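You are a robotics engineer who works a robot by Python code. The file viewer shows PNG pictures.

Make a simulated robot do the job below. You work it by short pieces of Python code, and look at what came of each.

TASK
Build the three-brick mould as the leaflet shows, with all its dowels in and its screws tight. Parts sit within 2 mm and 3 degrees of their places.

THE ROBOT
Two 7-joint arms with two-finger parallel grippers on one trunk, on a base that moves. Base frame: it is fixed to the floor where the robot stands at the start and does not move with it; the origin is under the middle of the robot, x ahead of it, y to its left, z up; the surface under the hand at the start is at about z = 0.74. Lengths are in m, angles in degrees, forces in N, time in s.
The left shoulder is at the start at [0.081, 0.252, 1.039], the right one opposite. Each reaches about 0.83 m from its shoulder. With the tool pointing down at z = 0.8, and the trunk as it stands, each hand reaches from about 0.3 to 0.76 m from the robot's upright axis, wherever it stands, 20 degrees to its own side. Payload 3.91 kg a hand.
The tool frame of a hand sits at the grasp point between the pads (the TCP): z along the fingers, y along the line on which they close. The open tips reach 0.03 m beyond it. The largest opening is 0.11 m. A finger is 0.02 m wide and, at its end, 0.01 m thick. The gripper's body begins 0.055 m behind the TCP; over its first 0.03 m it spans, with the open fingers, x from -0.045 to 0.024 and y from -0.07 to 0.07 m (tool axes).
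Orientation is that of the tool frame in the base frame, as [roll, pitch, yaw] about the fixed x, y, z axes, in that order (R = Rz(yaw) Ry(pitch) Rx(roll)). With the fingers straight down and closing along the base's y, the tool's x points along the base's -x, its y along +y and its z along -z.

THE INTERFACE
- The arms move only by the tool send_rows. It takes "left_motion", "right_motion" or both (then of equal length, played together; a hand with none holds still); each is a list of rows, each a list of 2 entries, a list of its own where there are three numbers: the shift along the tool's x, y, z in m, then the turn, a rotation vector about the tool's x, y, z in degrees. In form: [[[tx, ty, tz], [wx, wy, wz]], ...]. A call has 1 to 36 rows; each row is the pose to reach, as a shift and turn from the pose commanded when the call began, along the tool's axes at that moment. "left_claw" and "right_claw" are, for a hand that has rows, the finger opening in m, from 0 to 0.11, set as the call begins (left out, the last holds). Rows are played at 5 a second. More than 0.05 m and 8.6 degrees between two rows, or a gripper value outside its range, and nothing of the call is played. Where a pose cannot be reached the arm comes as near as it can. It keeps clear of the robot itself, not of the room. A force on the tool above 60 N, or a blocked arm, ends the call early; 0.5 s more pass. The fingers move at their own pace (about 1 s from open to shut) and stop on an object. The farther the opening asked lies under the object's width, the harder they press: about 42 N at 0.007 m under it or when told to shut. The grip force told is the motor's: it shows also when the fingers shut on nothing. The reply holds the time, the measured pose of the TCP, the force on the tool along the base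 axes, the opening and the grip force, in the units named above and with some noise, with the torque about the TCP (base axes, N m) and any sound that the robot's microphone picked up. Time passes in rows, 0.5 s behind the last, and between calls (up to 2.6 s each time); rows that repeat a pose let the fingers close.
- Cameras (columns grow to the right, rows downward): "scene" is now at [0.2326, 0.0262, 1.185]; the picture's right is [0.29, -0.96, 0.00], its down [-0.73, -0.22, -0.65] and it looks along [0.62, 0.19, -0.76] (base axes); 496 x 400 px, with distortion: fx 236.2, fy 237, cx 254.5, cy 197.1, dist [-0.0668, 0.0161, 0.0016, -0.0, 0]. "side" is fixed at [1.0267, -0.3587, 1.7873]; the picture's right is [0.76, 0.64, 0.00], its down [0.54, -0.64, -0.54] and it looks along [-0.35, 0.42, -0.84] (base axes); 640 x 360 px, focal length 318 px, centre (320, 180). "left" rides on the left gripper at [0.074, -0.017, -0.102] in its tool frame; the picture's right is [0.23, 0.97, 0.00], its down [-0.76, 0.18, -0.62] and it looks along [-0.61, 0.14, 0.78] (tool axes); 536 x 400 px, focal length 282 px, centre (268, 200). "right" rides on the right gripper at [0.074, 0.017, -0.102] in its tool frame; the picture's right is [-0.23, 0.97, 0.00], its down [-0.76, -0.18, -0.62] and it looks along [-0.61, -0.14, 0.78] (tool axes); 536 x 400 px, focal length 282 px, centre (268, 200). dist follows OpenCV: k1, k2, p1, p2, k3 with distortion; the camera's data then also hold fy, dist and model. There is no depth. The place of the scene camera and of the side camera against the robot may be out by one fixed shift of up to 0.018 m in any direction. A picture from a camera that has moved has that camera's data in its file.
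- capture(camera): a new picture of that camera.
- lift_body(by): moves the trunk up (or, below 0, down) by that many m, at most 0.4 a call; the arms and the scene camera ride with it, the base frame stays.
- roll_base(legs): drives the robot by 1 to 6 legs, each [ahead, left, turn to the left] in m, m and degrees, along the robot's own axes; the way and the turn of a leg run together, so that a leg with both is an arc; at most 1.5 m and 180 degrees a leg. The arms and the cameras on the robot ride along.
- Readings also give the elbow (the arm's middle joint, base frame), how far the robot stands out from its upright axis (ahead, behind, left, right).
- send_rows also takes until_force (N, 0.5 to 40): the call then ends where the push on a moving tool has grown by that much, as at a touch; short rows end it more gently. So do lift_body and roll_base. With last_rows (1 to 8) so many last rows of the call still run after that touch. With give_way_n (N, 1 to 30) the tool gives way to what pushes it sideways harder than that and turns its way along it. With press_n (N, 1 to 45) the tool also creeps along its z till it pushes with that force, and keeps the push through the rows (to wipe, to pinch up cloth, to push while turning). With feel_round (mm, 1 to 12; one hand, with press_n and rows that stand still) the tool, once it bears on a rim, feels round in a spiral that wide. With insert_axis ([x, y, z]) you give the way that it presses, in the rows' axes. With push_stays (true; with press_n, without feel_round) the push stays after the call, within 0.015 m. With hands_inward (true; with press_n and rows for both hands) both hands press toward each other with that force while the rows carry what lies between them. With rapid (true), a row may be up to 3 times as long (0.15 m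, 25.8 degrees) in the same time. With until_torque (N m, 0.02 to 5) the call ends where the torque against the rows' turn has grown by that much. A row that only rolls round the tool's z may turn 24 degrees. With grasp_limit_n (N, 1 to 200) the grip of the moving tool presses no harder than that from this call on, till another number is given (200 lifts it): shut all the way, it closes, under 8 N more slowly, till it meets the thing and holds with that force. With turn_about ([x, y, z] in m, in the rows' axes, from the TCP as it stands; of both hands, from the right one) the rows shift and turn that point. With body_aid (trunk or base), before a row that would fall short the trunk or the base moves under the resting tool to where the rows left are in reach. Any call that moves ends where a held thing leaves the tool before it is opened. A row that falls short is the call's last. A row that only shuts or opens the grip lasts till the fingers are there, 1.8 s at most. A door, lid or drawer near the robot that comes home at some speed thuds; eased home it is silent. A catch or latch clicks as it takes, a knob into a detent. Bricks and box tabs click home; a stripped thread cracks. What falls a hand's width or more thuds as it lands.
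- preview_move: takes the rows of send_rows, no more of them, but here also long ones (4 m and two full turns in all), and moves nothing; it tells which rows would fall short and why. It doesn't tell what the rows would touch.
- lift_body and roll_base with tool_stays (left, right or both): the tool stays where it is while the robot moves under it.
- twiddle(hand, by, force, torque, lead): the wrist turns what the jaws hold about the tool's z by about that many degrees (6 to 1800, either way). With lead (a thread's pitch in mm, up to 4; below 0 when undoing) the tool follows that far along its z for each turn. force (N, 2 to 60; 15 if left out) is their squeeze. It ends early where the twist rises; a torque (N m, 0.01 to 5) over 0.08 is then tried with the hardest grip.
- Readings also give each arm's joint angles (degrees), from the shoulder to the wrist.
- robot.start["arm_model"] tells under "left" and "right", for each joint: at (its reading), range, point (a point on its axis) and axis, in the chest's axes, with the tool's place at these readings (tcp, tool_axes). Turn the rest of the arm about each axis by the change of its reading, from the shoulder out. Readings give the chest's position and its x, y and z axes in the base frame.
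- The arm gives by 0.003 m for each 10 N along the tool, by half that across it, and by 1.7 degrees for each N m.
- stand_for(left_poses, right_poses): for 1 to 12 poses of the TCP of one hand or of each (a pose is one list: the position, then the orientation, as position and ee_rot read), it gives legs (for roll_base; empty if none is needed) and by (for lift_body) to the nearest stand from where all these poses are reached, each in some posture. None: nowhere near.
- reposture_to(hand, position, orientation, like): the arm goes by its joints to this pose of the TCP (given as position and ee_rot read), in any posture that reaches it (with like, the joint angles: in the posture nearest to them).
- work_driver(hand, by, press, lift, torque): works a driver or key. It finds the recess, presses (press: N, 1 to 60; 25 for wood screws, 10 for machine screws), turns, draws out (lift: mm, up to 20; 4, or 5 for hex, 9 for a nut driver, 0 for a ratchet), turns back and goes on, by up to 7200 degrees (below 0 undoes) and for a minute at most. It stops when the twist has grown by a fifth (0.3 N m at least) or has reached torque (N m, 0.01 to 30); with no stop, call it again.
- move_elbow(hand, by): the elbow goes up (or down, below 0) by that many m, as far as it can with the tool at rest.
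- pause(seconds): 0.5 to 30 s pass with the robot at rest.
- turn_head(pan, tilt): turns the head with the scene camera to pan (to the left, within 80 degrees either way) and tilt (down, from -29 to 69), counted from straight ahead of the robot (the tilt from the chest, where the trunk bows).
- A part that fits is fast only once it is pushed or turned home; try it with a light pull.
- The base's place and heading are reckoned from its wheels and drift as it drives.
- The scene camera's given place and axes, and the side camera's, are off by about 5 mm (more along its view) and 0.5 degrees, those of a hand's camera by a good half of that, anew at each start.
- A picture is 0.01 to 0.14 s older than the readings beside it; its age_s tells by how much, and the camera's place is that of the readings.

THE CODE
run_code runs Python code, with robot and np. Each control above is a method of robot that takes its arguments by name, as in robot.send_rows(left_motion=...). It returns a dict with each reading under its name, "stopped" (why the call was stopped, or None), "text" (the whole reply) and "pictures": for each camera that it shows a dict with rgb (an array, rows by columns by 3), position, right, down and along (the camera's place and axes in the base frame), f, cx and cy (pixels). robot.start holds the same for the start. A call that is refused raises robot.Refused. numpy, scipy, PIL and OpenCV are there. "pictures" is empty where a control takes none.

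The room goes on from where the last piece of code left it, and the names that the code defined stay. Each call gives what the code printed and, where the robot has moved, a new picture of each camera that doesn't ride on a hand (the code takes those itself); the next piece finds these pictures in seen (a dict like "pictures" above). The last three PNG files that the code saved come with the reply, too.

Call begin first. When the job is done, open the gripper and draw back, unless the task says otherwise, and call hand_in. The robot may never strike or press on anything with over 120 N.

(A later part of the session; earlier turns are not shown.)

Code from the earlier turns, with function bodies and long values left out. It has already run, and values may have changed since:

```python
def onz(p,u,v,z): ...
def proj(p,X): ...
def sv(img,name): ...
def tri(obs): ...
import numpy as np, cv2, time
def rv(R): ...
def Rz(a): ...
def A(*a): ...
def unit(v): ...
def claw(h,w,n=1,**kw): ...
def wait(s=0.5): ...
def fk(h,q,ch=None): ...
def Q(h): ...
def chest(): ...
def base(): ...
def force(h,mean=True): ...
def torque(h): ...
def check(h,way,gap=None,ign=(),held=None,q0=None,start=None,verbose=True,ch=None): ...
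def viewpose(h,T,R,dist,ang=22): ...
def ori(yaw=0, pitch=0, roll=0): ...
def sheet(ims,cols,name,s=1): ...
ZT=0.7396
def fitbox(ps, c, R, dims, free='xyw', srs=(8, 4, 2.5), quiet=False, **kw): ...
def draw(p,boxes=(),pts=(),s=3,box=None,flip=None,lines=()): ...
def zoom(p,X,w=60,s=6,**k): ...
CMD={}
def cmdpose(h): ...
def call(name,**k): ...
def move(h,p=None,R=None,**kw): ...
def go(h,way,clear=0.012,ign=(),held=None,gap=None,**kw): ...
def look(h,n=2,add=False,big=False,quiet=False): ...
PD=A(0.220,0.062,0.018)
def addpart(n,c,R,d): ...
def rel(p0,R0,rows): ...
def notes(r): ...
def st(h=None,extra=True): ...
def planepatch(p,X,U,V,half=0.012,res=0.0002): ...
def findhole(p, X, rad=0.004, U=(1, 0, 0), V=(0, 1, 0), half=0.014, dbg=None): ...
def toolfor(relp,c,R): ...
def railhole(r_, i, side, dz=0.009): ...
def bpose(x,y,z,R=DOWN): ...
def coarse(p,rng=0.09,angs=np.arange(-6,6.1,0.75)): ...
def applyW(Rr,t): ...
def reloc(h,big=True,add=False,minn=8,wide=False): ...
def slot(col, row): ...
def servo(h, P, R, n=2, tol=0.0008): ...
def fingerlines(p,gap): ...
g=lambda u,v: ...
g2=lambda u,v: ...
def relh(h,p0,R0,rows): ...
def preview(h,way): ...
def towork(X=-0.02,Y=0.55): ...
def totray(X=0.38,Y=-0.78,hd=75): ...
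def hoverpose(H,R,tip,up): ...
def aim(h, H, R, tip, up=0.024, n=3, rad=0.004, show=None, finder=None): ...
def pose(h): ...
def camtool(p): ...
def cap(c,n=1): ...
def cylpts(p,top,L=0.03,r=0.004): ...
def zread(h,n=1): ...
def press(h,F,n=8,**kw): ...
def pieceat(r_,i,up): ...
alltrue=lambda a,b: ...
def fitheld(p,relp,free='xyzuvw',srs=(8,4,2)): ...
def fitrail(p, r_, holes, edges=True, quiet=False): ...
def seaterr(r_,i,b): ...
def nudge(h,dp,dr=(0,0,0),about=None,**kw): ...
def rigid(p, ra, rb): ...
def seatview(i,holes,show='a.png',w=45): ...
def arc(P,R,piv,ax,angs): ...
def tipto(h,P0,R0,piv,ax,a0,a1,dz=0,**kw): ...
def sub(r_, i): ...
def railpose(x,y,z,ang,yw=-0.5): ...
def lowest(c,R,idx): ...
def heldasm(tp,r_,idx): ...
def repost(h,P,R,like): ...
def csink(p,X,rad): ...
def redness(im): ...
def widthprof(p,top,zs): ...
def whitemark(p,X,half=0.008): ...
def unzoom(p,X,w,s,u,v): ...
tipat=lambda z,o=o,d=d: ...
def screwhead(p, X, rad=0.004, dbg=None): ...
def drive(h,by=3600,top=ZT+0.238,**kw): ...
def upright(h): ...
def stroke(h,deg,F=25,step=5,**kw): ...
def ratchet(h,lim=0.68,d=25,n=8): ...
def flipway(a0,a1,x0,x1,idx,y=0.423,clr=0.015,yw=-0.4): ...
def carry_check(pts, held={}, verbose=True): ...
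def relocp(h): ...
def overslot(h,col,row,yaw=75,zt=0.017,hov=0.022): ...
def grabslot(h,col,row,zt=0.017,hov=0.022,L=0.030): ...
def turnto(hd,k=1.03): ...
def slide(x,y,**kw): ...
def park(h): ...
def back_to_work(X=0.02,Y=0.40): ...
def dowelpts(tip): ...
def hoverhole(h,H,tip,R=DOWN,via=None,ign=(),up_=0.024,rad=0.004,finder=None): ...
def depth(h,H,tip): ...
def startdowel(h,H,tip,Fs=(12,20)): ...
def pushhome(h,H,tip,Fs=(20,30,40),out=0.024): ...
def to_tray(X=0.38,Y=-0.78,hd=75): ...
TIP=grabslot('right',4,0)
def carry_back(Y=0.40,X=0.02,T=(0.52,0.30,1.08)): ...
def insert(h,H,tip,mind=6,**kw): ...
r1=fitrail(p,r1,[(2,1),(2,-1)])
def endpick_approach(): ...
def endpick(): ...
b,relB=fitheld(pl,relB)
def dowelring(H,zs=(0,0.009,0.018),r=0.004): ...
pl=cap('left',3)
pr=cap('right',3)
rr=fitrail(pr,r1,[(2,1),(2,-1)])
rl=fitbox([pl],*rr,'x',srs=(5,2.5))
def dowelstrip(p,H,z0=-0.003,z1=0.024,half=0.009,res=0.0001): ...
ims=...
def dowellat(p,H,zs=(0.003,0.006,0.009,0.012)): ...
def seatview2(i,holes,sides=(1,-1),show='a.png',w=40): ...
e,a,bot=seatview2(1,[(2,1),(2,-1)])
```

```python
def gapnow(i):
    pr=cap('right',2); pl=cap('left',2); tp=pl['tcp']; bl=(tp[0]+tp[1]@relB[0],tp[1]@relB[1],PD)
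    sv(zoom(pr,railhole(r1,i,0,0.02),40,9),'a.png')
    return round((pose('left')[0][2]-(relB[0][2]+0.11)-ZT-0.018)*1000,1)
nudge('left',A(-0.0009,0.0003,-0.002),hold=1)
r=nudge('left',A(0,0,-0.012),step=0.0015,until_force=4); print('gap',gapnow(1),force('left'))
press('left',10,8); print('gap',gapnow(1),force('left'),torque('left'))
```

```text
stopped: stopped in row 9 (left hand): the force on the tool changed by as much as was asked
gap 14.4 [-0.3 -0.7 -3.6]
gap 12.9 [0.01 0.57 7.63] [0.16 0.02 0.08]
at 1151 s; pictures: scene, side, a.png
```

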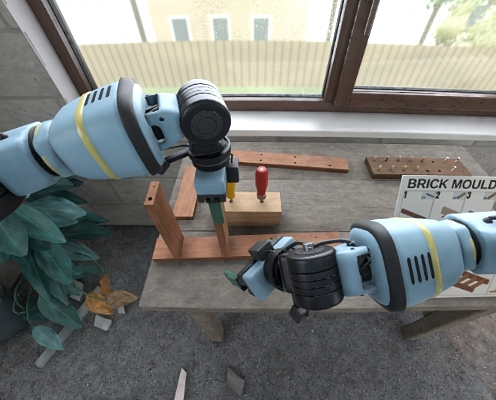

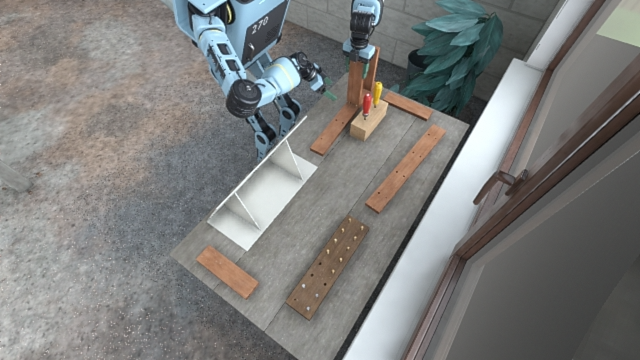

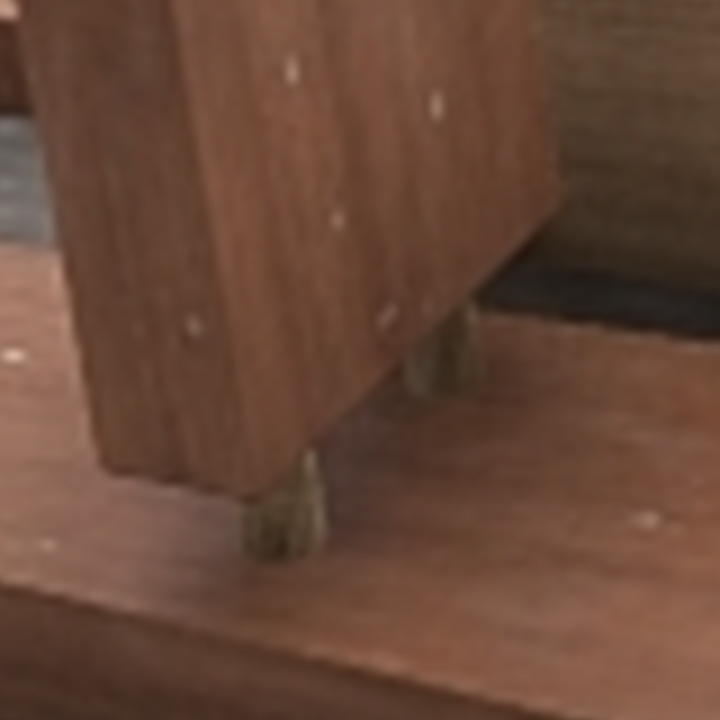

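```python
def camgap(i,name='a.png'):
    pr=cap('right',3); rr=fitrail(pr,r1,[],quiet=True); b=sub(rr,i); g=camgap.last
    b=fitbox([pr],b[0]+A(0,0,g),b[1],PD,'yz',loose=alltrue,step=0.002,srs=(6,3,2),quiet=True,skip=lambda p0,p1:p0[0]<0 and p1[0]<0)
    g=b[0][2]-sub(rr,i)[0][2]; camgap.last=g
    sv(zoom(pr,railhole(rr,i,0,0.02),40,9,boxes=[b]),name); return round(g*1000,1)
camgap.last=0.013
print('cam',camgap(1))
for F in (20,30,36):
    r=press('left',F,8); print(F,'gap by arm',round((pose('left')[0][2]-(relB[0][2]+0.11)-ZT-0.018)*1000,1),'cam',camgap(1),force('left').round(1),torque('left').round(2))
    if r['stopped']: break
```

```text
cam 14.2
20 gap by arm 10.8 cam 12.3 [ 0.1  1.3 16.5] [0.25 0.2  0.05]
30 gap by arm 9.2 cam 10.4 [ 0.1  2.2 26.4] [0.33 0.34 0.09]
36 gap by arm 8.2 cam 9.4 [ 0.2  2.7 32.9] [0.4  0.4  0.09]
at 1157 s; pictures: scene, side, a.png
```

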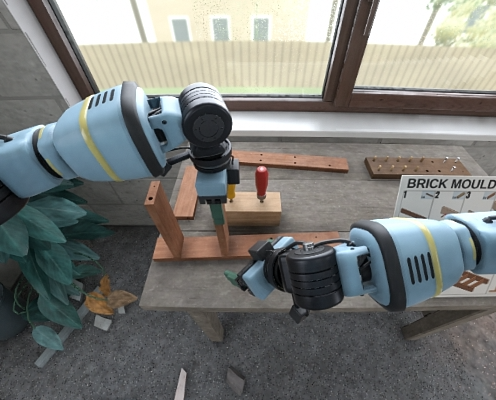

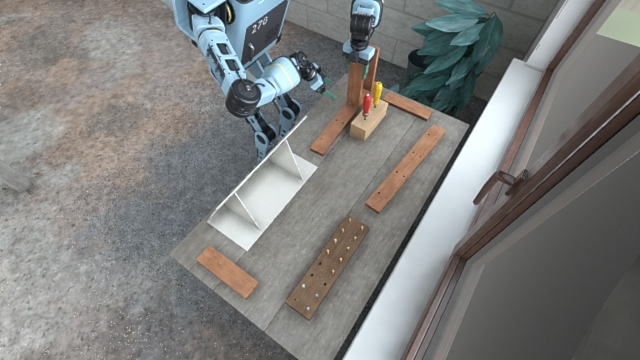

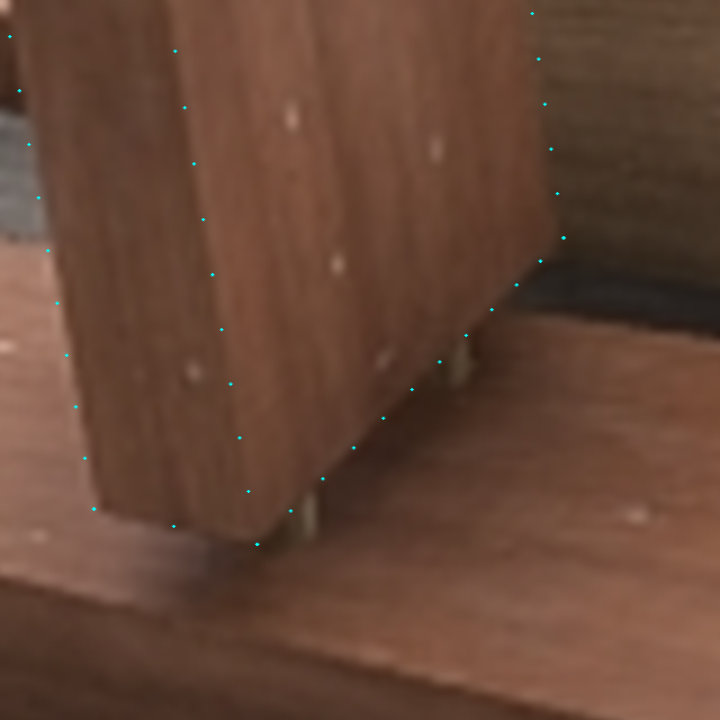

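```python
def palmon(h):
    press(h,2,4); claw(h,0.068,2); CMD[h]=None; wait(0.5)
    pc,Rc=cmdpose(h); r=move(h,pc+A(0,0,-0.026),Rc,step=0.002,until_force=4)
    if not r['stopped']: raise RuntimeError('no palm touch')
    claw(h,0,2); st(h,False)
palmon('left')
for F in (30,40,45,45):
    r=press('left',F,8); print(F,'z',pose('left')[0][2],'cam',camgap(1),force('left').round(1),torque('left').round(2))
    if r['stopped']: break
```

```text
stopped: stopped in row 12 (left hand): the force on the tool changed by as much as was asked
left p [0.5118 0.4826 0.9317] z [ 0.    -0.005 -1.   ] y [0.999 0.035 0.   ] F [ 0.7 -0.   0. ] T [-0.03  0.   -0.02] gap 0.0618 gf 42.5
30 z 0.9314999999999997 cam 9.4 [ 0.7  2.6 24.6] [0.28 0.36 0.  ]
40 z 0.9295999999999996 cam 16.6 [-0.6  4.2 38. ] [0.33 0.45 0.05]
45 z 0.9275999999999998 cam 7.4 [ 0.1  4.9 43.4] [0.38 0.52 0.03]
45 z 0.9275999999999998 cam 7.4 [-0.4  5.  45.2] [0.32 0.57 0.06]
at 1170 s; pictures: scene, side, a.png
```

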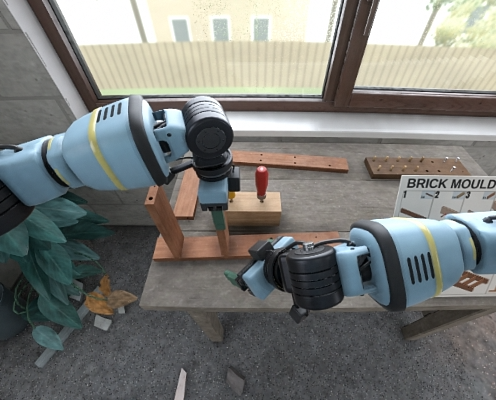

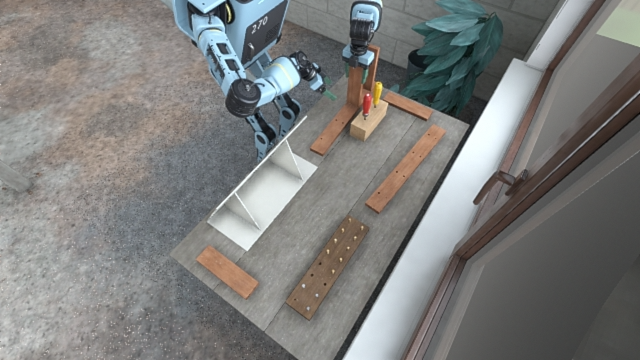

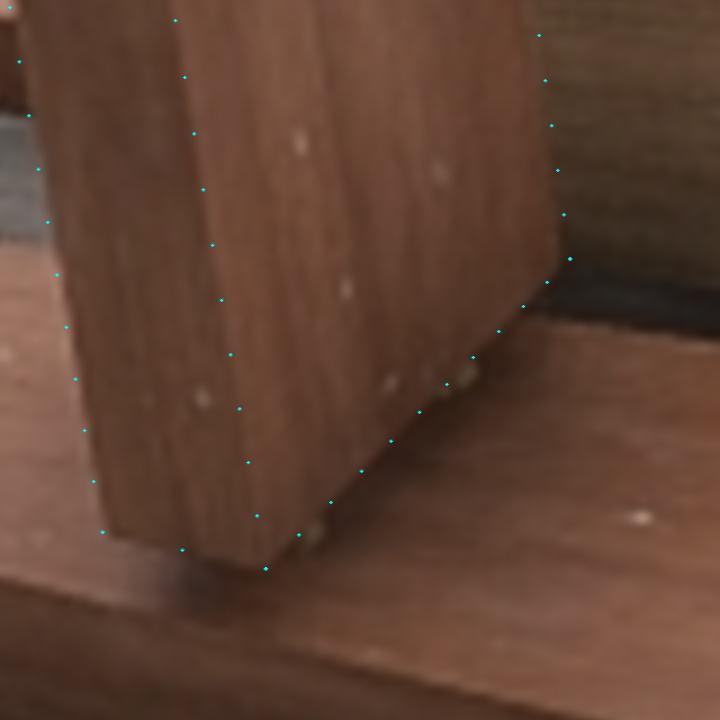

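```python
def rock(h,amp,F=45,cyc=3,axis=(1,0,0),about=(0.004,0,0.165),per=8,**kw):
    rows=[[[0,0,0],(np.array(axis)*amp*np.sin(2*np.pi*k/per)).round(4).tolist()] for k in range(1,per*cyc+1)]
    rows+=[[[0,0,0],[0,0,0]]]*3
    r=call('send_rows',**{h+'_motion':rows},press_n=F,turn_about=list(about),**kw); CMD[h]=None
    if r['stopped']: print('  stopped:',r['stopped'])
    return r
r=rock('left',0.6,F=44); print('z',pose('left')[0],'cam',camgap(1),force('left').round(1),torque('left').round(2))
```

```text
z [0.5124 0.4827 0.9276] cam 6.6 [-0.1  5.1 44.1] [ 0.25  0.58 -0.01]
at 1176 s; pictures: scene, side, a.png
```

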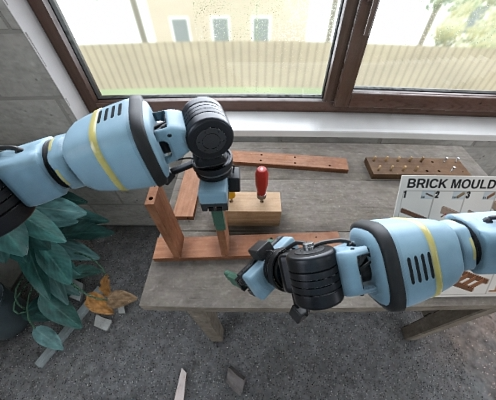

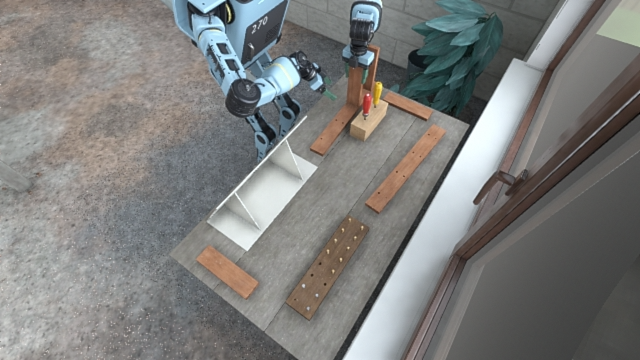

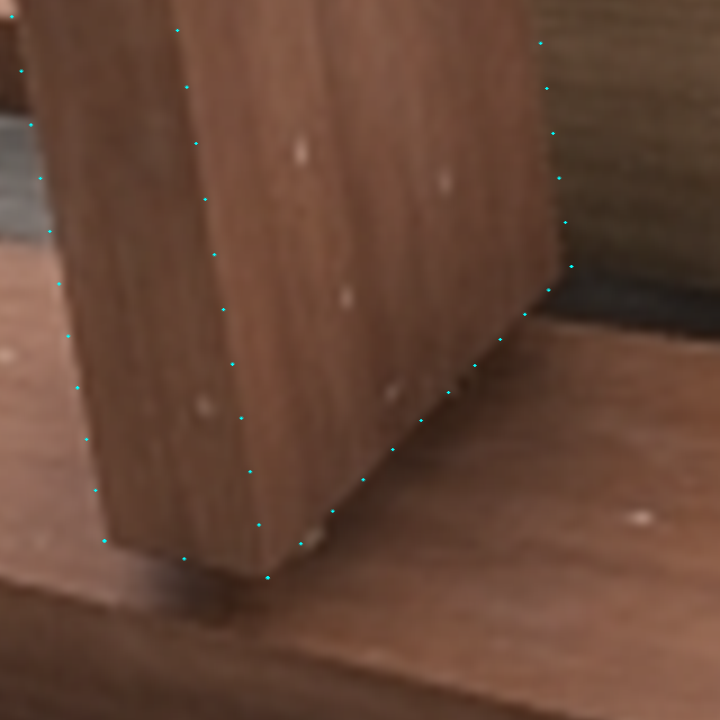

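```python
def relieve(h,F=44,n=4,k=0.0003):
    p_,R=pose(h); f=R.T@force(h); d=[f[0]*k,f[1]*k,0]
    r=call('send_rows',**{h+'_motion':[[d,[0,0,0]]]*n},press_n=F); CMD[h]=None; return r
relieve('left'); print('z',pose('left')[0],'cam',camgap(1),force('left').round(1),torque('left').round(2))
for amp in(1.0,1.3):
    r=rock('left',amp,F=44); print(amp,'z',pose('left')[0],'cam',camgap(1),force('left').round(1),torque('left').round(2))
    if r['stopped']: break
```

```text
z [0.5124 0.4831 0.9276] cam 6.6 [ 0.   1.5 43.9] [ 0.24  0.57 -0.01]
1.0 z [0.5125 0.4832 0.927 ] cam 5.5 [ 0.7  0.8 43.4] [ 0.38  0.64 -0.02]
1.3 z [0.5117 0.4818 0.9257] cam 4.7 [ 1.8  1.1 43.4] [ 0.39  0.61 -0.02]
at 1188 s; pictures: scene, side, a.png
```

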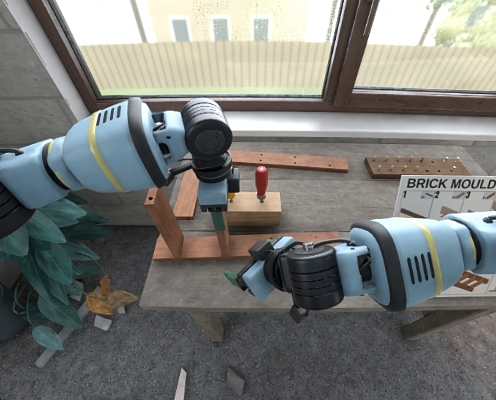

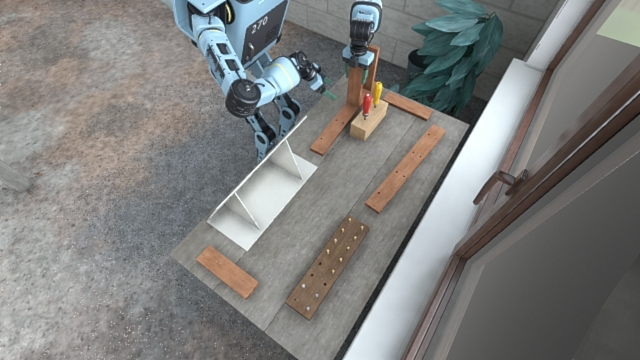

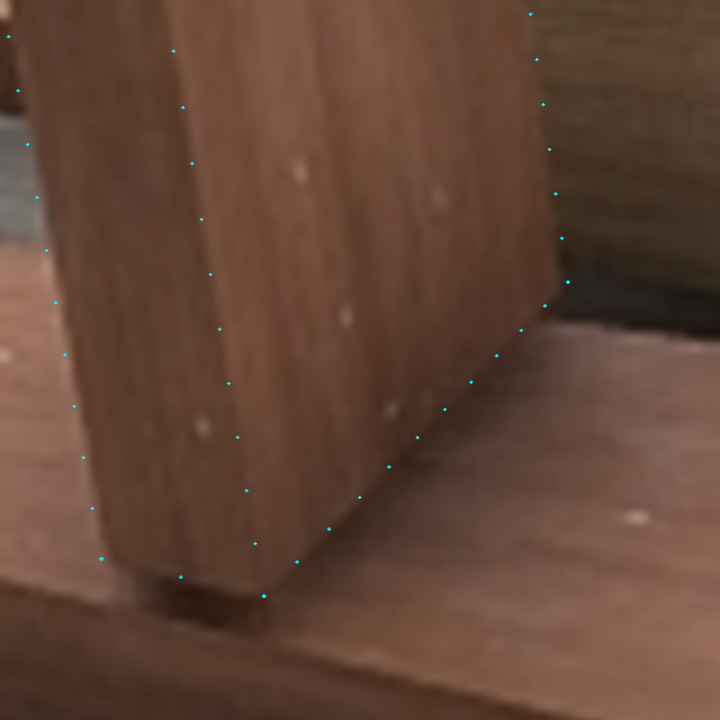

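```python
for k in range(4):
    r=rock('left',1.3,F=44,cyc=4); print('z',pose('left')[0],'cam',camgap(1),force('left').round(1),torque('left').round(2))
    if r['stopped']: break
```

```text
z [0.5124 0.483  0.9253] cam 3.7 [-0.3  0.8 44.2] [0.3  0.52 0.27]
z [0.5115 0.4838 0.9239] cam 3.0 [ 1.5  0.1 44. ] [0.32 0.65 0.26]
z [0.5102 0.4824 0.9231] cam 1.4 [-0.4  0.5 43.5] [0.31 0.58 0.04]
z [0.5112 0.4818 0.9224] cam 0.1 [ 0.1  0.7 43.1] [ 0.32  0.59 -0.01]
at 1217 s; pictures: scene, side, a.png
```

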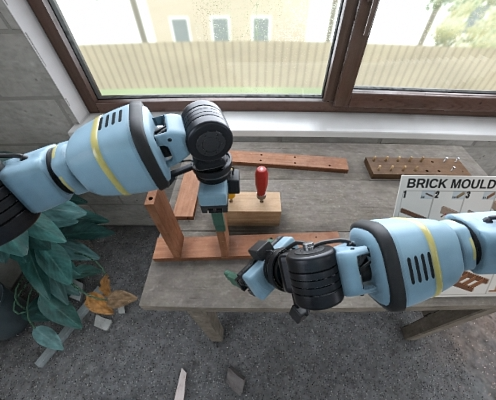

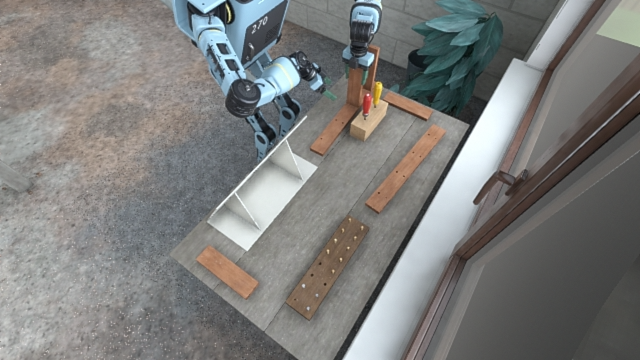

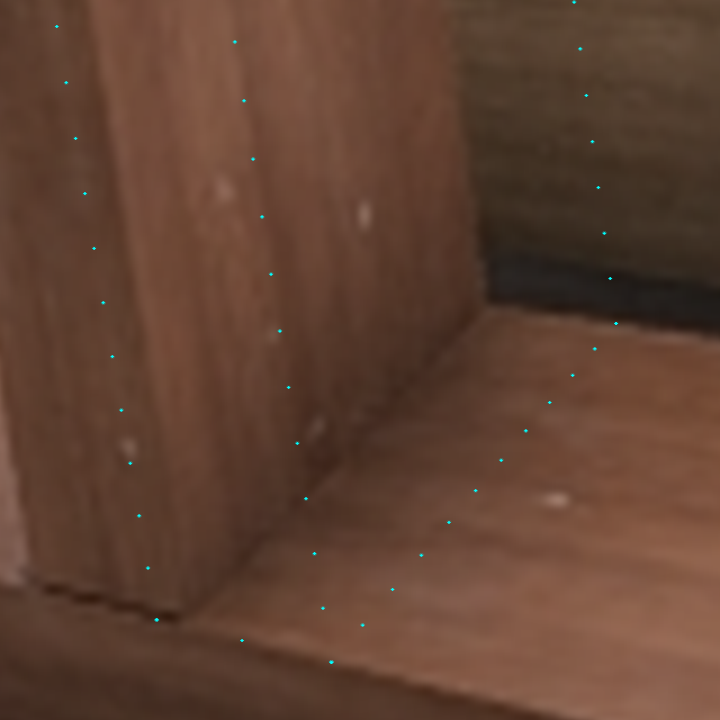

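```python
def crop(i,w=30,s=9):
    pr=cap('right',3); return zoom(pr,railhole(r1,i,0,0.012),w,s)
ims=[crop(1)]
for amp in(1.3,0.8):
    r=rock('left',amp,F=44,cyc=4); print('z',pose('left')[0],force('left').round(1),torque('left').round(2)); ims.append(crop(1))
    if r['stopped']: break
sheet(ims,3,'a.png')
```

```text
z [0.5113 0.4818 0.9224] [-0.1  1.  43.5] [0.39 0.55 0.07]
z [0.5112 0.4818 0.9224] [ 1.4  0.6 43.8] [0.47 0.55 0.32]
at 1231 s; pictures: scene, side, a.png
```

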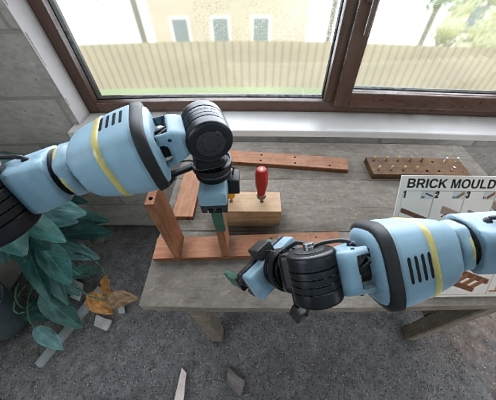

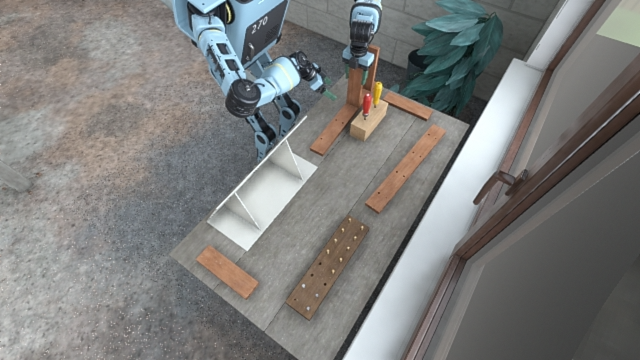

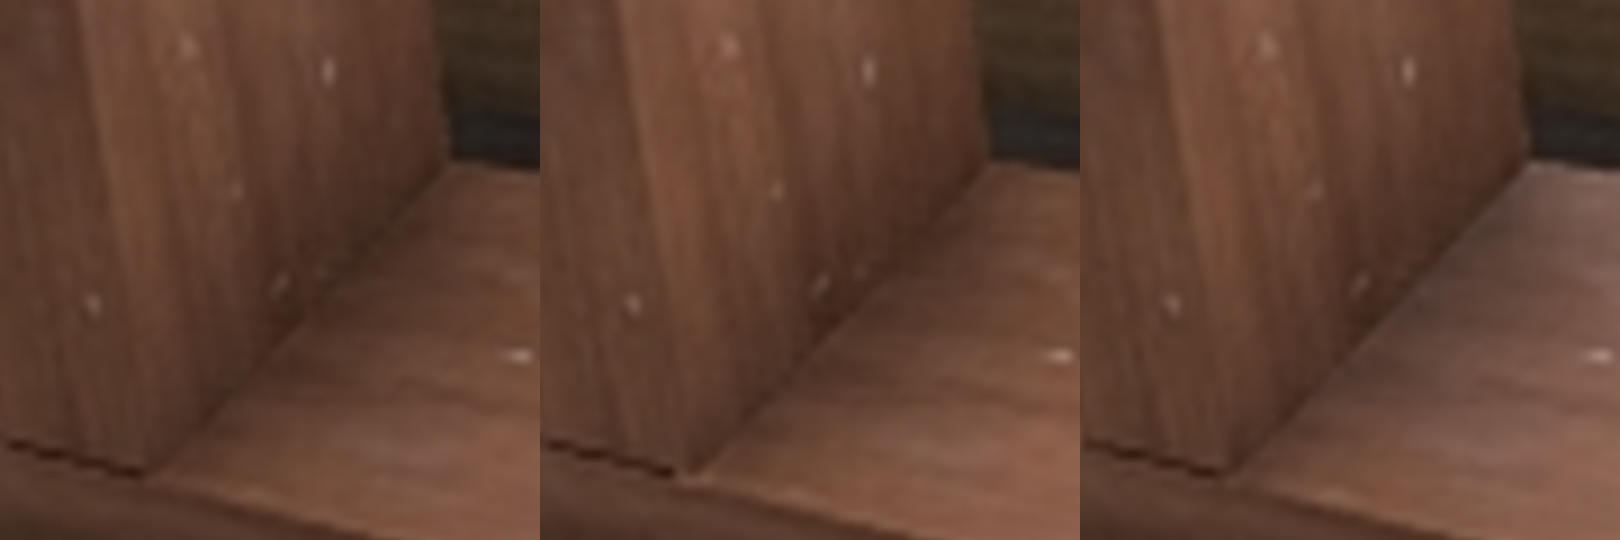

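```python
press('left',3,5); claw('left',0.085,2); CMD['left']=None
pc,Rc=cmdpose('left'); move('left',pc+A(0,0,0.13),Rc,step=0.015); st('left',False)
addpart('p1',*sub(r1,1))
go('left',[(A(0.45,0.62,1.11),ori(-45)),bpose(0.40,0.33,1.12)])
P,R=viewpose('right',railhole(r1,0.6,0,0.11),Rz(35)@ori(0,40,0),0.36)
go('right',[(P,R)],claw=0.11); p=look('right',3)
r1=fitrail(p,r1,[(2,1),(2,-1)]); bs=[]
for i in(0,1):
    b=fitbox([p],*sub(r1,i),'yzu',loose=alltrue,srs=(4,2.5),quiet=True); bs.append(b); print(i,((b[0]-sub(r1,i)[0])*1000).round(1),rv(b[1]@sub(r1,i)[1].T).round(2))
sv(draw(p,boxes=[r1,sub(r1,0),sub(r1,1)],s=2),'a.png')
```

```text
left p [0.5109 0.4846 1.0509] z [ 0.002 -0.007 -1.   ] y [0.999 0.037 0.002] F [-0.6 -0.1 -0.5] T [ 0.01 -0.03  0.02] gap 0.085 gf 0.0
  loc right n 8 inl 8 med 0.06 d [-1.2  -0.63  1.19  0.03 -0.02 -0.15]
  rail right [0.5144 0.4252 0.7486] yaw 92.21 holes 2
0 [ 0.  -1.1 -0.9] [0.07 0.   0.  ]
1 [ 0.  -0.1 -0.3] [-0.09  0.   -0.  ]
at 1241 s; pictures: scene, side, a.png
```

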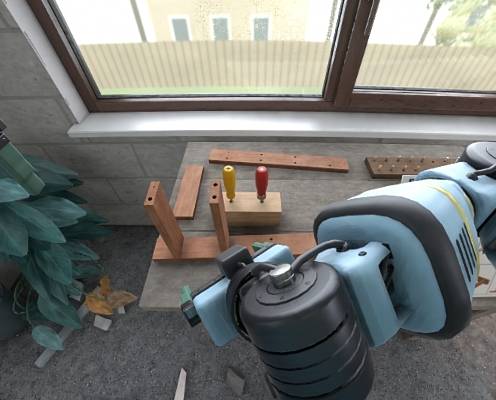

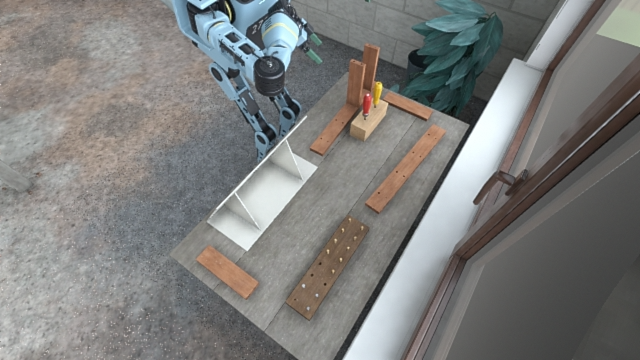

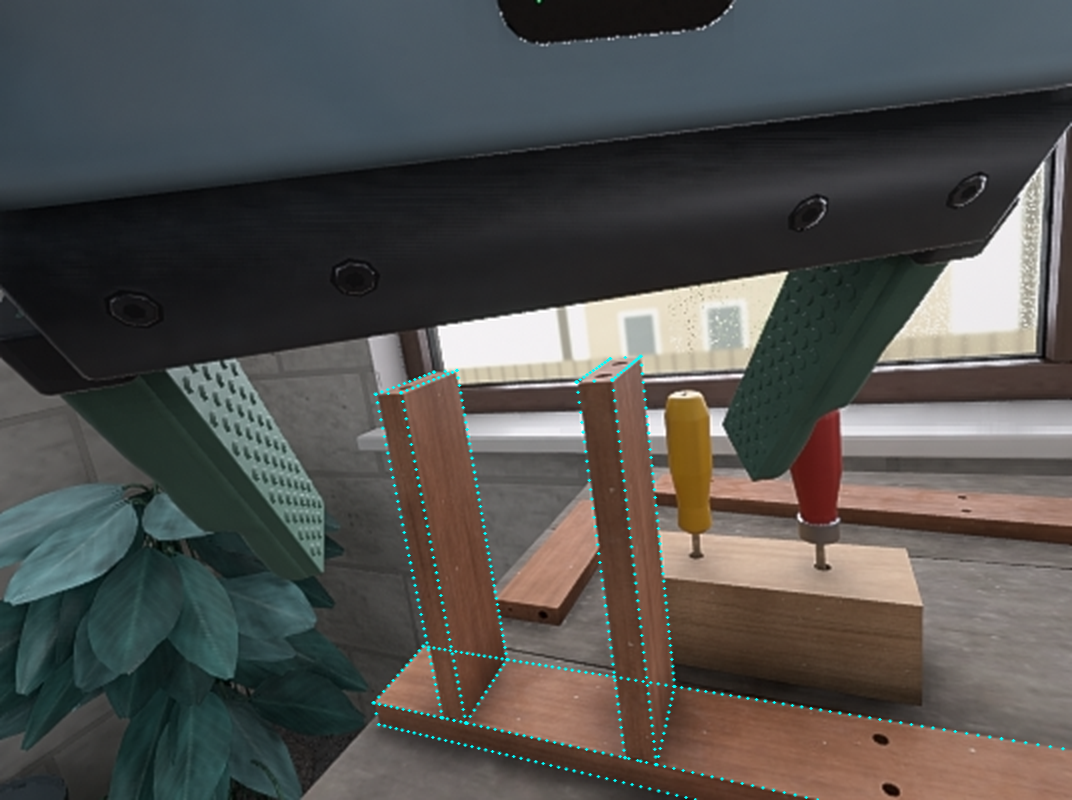

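```python
addpart('r1',*r1); addpart('piece',*sub(r1,0)); addpart('p1',*sub(r1,1))
go('right',[(A(0.42,0.28,1.10),ori(10,10,0))],claw=0.05)
to_tray()
p=overslot('right',4,1); TIP=grabslot('right',4,1); print(TIP)
```

```text
carry [(('left', 'leaflet'), 0.067), (('right', 'leaflet'), 0.068), (('left', 'piece'), 0.111), (('left', 'p1'), 0.111)]
  coarse z 31.6 ang 0.00 [-3. 12. -0.]
  loc right n 307 inl 307 med 0.06 d [ 0.36 -0.6  -0.72  0.   -0.01  0.27]
  drift [-3.7  8.7  0.3]
  coarse z 32.4 ang 0.00 [-2.  5. -0.]
  loc right n 399 inl 393 med 0.04 d [-0.86 -1.02  0.27  0.07 -0.   -0.35]
  drift [-5.7  6.3 -0.3]
base [ 0.3775 -0.7733 73.0585]
  check right ikfail 1 q [101.  10. -88.  14.  87. -78.   3.] [('tray/fing', 0.038), ('sill/body', 0.078), ('table/fing', 0.083), ('sill/fing', 0.09)]
right hand would fall short: row 4 (row 4: the arm is stretched; short by 0.011 m and 0.0 degrees; the last pose is in reach with the trunk moved by -0.05 m; with body_aid the robot looks for a place from which the rows are in reach)
Traceback (most recent call last):
  File "code154", line 4, in <module>
    p=overslot('right',4,1); TIP=grabslot('right',4,1); print(TIP)
  File "code121", line 3, in overslot
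    go(h,[(A(P[0]-0.02,P[1]-0.02,0.98),Rg),(P+A(0,0,hov+0.03),Rg)],claw=0.024,clear=0.008)
    ~~^^^^^^^^^^^^^^^^^^^^^^^^^^^^^^^^^^^^^^^^^^^^^^^^^^^^^^^^^^^^^^^^^^^^^^^^^^^^^^^^^^^^
RuntimeError: path not clear
at 1263 s; pictures: scene, side
```

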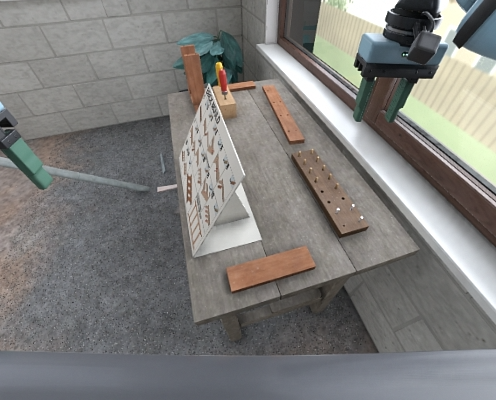

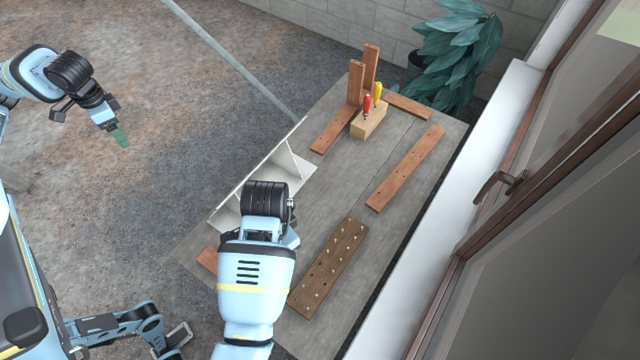

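```python
go('right',[bpose(0.56,-0.06,1.12)]); st('right')
for T_ in((0.48,-0.72,80),(0.55,-0.65,88)):
    print(T_); carry_check([T_])
def chestat(x,y,hd):
    b=base(); cp,cR=chest(); Rr=Rz(hd-b[2]); return A(x,y,0)+Rr@(cp-A(b[0],b[1],0)),Rr@cR
def tryslot(T_,col,row,yaw,h='right',dz=0):
    ch=chestat(*T_); ch=(ch[0]+A(0,0,dz),ch[1]); tp,tR,_,_=fk(h,Q(h),ch); P=slot(col,row)+A(0,0,0.017)
    d,f,q=check(h,[(P+A(-0.02,-0.02,0.18),ori(yaw)),(P+A(0,0,0.05),ori(yaw)),(P,ori(yaw))],gap=0.024,ign=('tray',),start=(tp,tR),ch=ch,verbose=False)
    return round(d,3),f,q[3].round(0)
for T_ in((0.45,-0.74,80),(0.50,-0.70,82),(0.55,-0.65,88),(0.58,-0.62,90)):
    print(T_,[((c,r_),tryslot(T_,c,r_,85)) for c in(4,3,2,1,0) for r_ in(1,)])
```

```text
right p [ 0.5972 -0.2544  1.1201] z [-0.004 -0.001 -1.   ] y [-0.957  0.291  0.003] F [-0.4  0.5  0. ] T [0.   0.   0.02] gap 0.0498 gf 0.1
    q [123.2, 12.3, -81.8, 68.1, 95.9, -103.3, 57.0] elbow [ 0.769 -0.5    1.237]
(0.48, -0.72, 80)
  carry [(('right', 'leaflet'), 0.068), (('right', 'window'), 0.153), (('left', 'leaflet'), 0.23), (('right', 'sill'), 0.284)]
(0.55, -0.65, 88)
  carry [(('right', 'leaflet'), 0.068), (('right', 'window'), 0.131), (('left', 'leaflet'), 0.222), (('right', 'sill'), 0.284)]
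(0.45, -0.74, 80) [((4, 1), (np.float64(0.031), 0, np.float64(62.0))), ((3, 1), (np.float64(0.031), 0, np.float64(41.0))), ((2, 1), (np.float64(0.031), 6, np.float64(4.0))), ((1, 1), (np.float64(0.031), 15, np.float64(17.0))), ((0, 1), (np.float64(0.031), 21, np.float64(2.0)))]
(0.5, -0.7, 82) [((4, 1), (np.float64(-0.024), 0, np.float64(82.0))), ((3, 1), (np.float64(0.002), 0, np.float64(68.0))), ((2, 1), (np.float64(0.031), 0, np.float64(49.0))), ((1, 1), (np.float64(0.031), 3, np.float64(17.0))), ((0, 1), (np.float64(0.031), 14, np.float64(4.0)))]
(0.55, -0.65, 88) [((4, 1), (np.float64(-0.084), 0, np.float64(103.0))), ((3, 1), (np.float64(-0.066), 0, np.float64(92.0))), ((2, 1), (np.float64(-0.044), 0, np.float64(80.0))), ((1, 1), (np.float64(-0.016), 0, np.float64(65.0))), ((0, 1), (np.float64(0.019), 0, np.float64(44.0)))]
(0.58, -0.62, 90) [((4, 1), (np.float64(-0.112), 0, np.float64(112.0))), ((3, 1), (np.float64(-0.096), 0, np.float64(102.0))), ((2, 1), (np.float64(-0.077), 0, np.float64(91.0))), ((1, 1), (np.float64(-0.054), 0, np.float64(78.0))), ((0, 1), (np.float64(-0.026), 0, np.float64(63.0)))]
at 1265 s; pictures: scene, side
```

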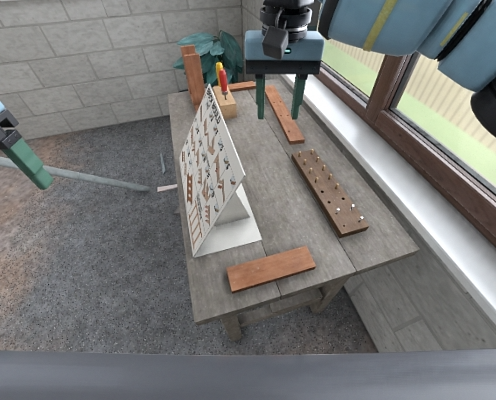

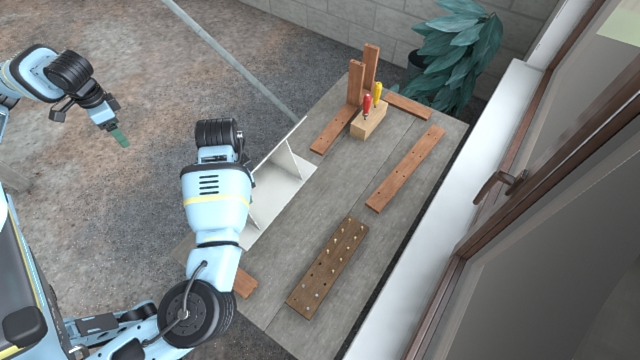

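```python
KV=[]
for P_,R_ in ((A(0.10,-0.40,0.95),Rz(-15)@ori(0,0,0)),(A(0.20,-0.22,0.98),Rz(-15)@ori(0,-20,-15))):
    print(preview('left',[(P_,R_)])); 
    go('left',[(P_,R_)],claw=0.11); KV.append(cap('left',2))
sv(draw(KV[0],s=2),'a.png'); sv(draw(KV[1],s=2),'b.png'); print(base())
```

```text
every row is in reach
every row is in reach
[ 0.3776 -0.7733 73.0585]
at 1270 s; pictures: scene, side, a.png, b.png
```

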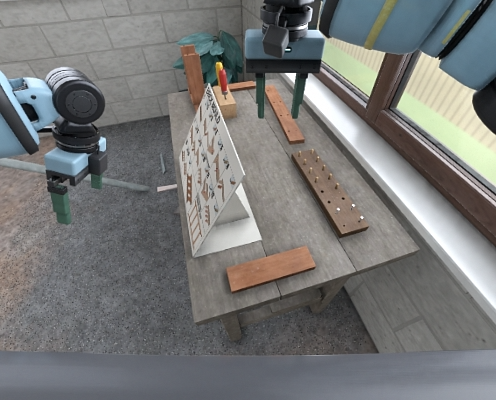

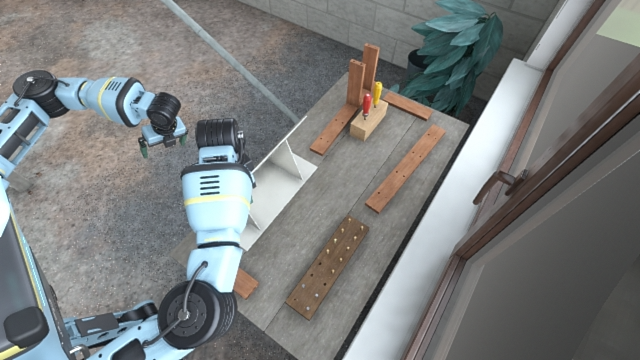

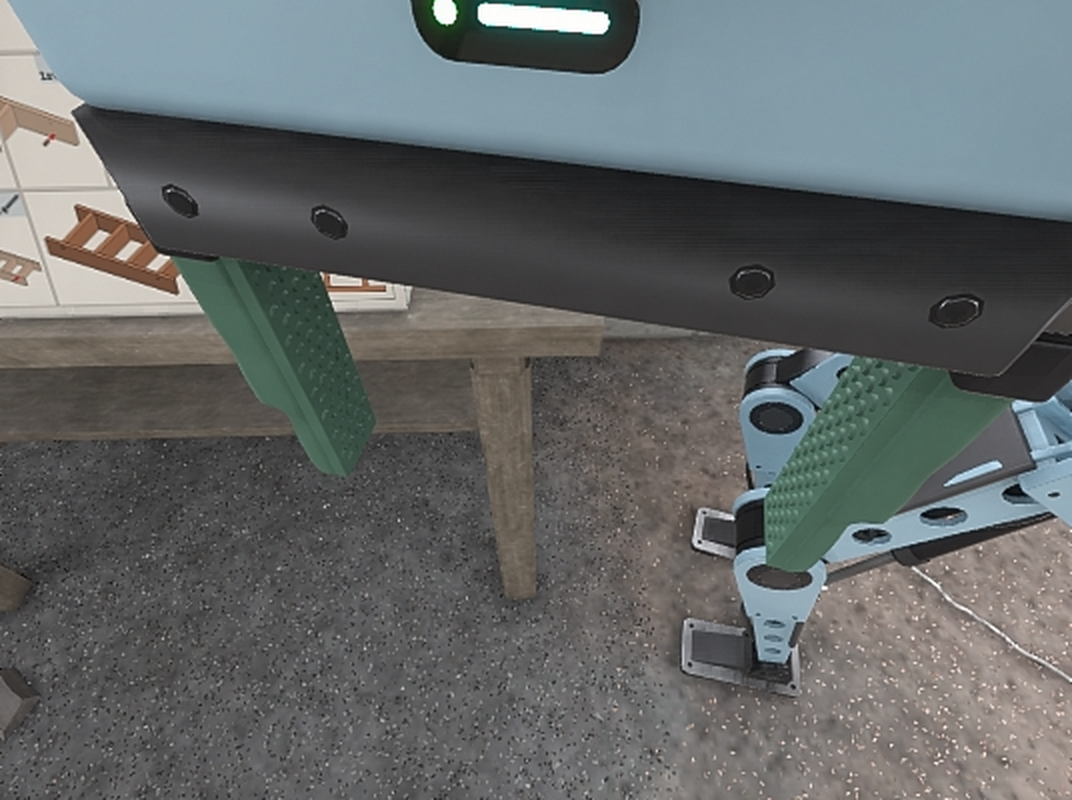

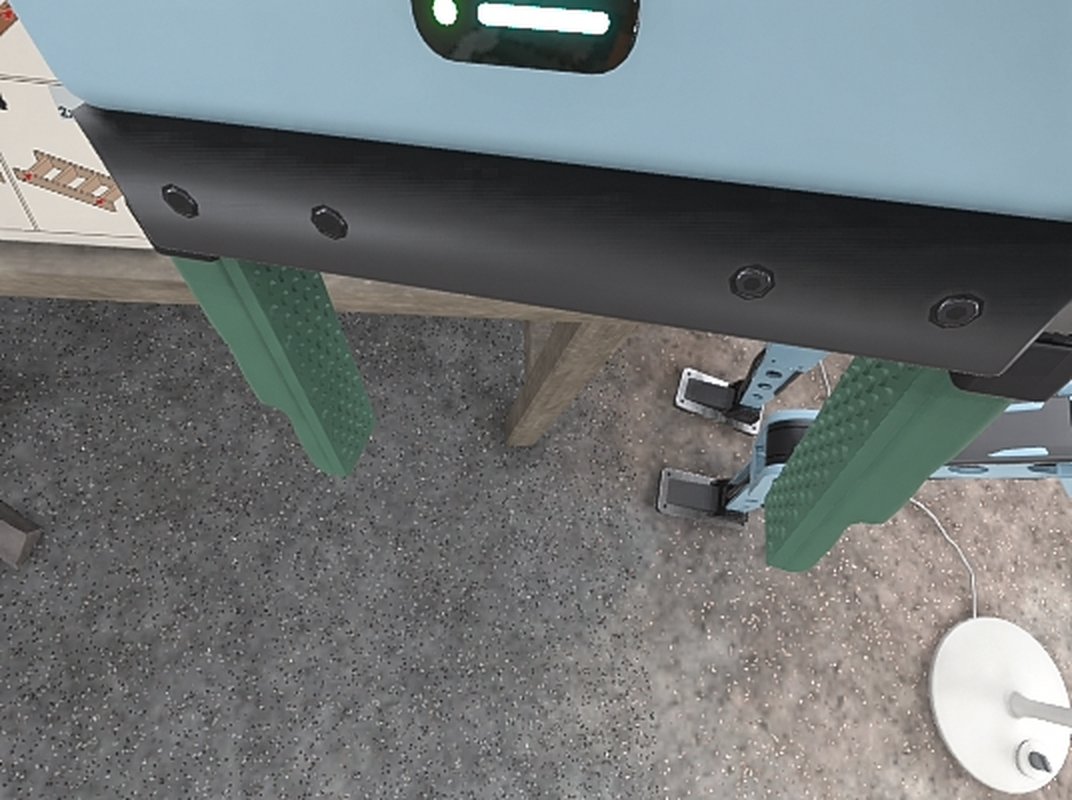

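```python
uv=lambda x,y:(535.5-x/2,399.5-y/2)
b=base(); toR=lambda X:(Rz(-b[2])@(np.array(X)-A(b[0],b[1],0))).round(3)
print('leg foot',onz(KV[0],*uv(535,600),0),onz(KV[0],*uv(506,600),0))
print('toe',toR(onz(KV[0],*uv(682,672),0.01)),toR(onz(KV[0],*uv(684,620),0.01)),'heel',toR(onz(KV[0],*uv(800,694),0.01)))
X,e=tri([(KV[0],*uv(737,540)),(KV[1],*uv(760,440))]); print('knee',X,toR(X),e)
print('corner',onz(KV[0],*uv(605,320),ZT))
```

```text
leg foot [ 0.3867 -0.3931  0.    ] [ 0.3885 -0.3392  0.    ]
toe [0.091 0.159 0.01 ] [0.097 0.071 0.01 ] heel [-0.101  0.142  0.01 ]
knee [ 0.3173 -0.6462  0.3925] [0.104 0.095 0.392] [0.00017, 0.00017]
corner [ 0.3533 -0.4547  0.7396]
at 1270 s; pictures: none, as the robot has not moved
```

```python
STN={4:(0.43,-0.73,78),3:(0.43,-0.69,78),2:(0.44,-0.655,80),1:(0.45,-0.625,82),0:(0.47,-0.605,85)}
for c_,T_ in STN.items(): print(c_,T_,tryslot(T_,c_,0,80),tryslot(T_,c_,1,80))
go('left',[(A(0.17,-0.28,1.10),ori(40)),bpose(0.40,0.33,1.12)],claw=0.05)
T_=STN[4]; carry_check([T_]); turnto(T_[2]); slide(T_[0],T_[1])
go('right',[(A(0.72,-0.25,1.08),ori(80))]); relocp('right'); print(base())
p=overslot('right',4,1,yaw=80); TIP=grabslot('right',4,1); print(TIP)
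```

```text
4 (0.43, -0.73, 78) (np.float64(0.031), 0, np.float64(65.0)) (np.float64(0.031), 0, np.float64(61.0))
3 (0.43, -0.69, 78) (np.float64(0.031), 0, np.float64(64.0)) (np.float64(0.031), 0, np.float64(59.0))
2 (0.44, -0.655, 80) (np.float64(0.031), 0, np.float64(64.0)) (np.float64(0.031), 0, np.float64(59.0))
1 (0.45, -0.625, 82) (np.float64(0.031), 0, np.float64(62.0)) (np.float64(0.031), 0, np.float64(58.0))
0 (0.47, -0.605, 85) (np.float64(0.031), 0, np.float64(59.0)) (np.float64(0.031), 0, np.float64(55.0))
  carry [(('right', 'leaflet'), 0.068), (('right', 'window'), 0.192), (('left', 'leaflet'), 0.275), (('right', 'sill'), 0.29)]
  coarse z 34.8 ang 0.00 [ 2. -1. -0.]
  loc right n 325 inl 322 med 0.04 d [-0.06 -0.85 -0.14  0.09 -0.06 -0.05]
  drift [ 1.5 -1.6 -0.1]
[ 0.4333 -0.7277 77.7417]
  servo err [-1.9 -0.8  0.3] [-0.07  0.24  0.17] 83
  servo err [ 0.4 -0.4  0.2] [-0.08  0.25  0.14] 86
  top in tool [ 0.   0.  16.6] n 70
right p [ 0.8469 -0.2038  0.8005] z [-0.007  0.003 -1.   ] y [-0.984  0.176  0.007] F [-0.2 -0.2  0. ] T [-0.01 -0.02  0.03] gap 0.0063 gf 41.7
right p [ 0.8457 -0.2034  0.817 ] z [-0.007  0.003 -1.   ] y [-0.984  0.176  0.007] F [ 0.1  0.5 -0.2] T [-0.    0.01 -0.01] gap 0.0063 gf 42.0
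right p [ 0.8454 -0.2042  0.8804] z [-0.007  0.003 -1.   ] y [-0.984  0.176  0.007] F [-0.3 -0.4  0.3] T [-0.01 -0.02  0.02] gap 0.0063 gf 41.9
[0.     0.     0.0466]
at 1286 s; pictures: scene, side, a.png
```

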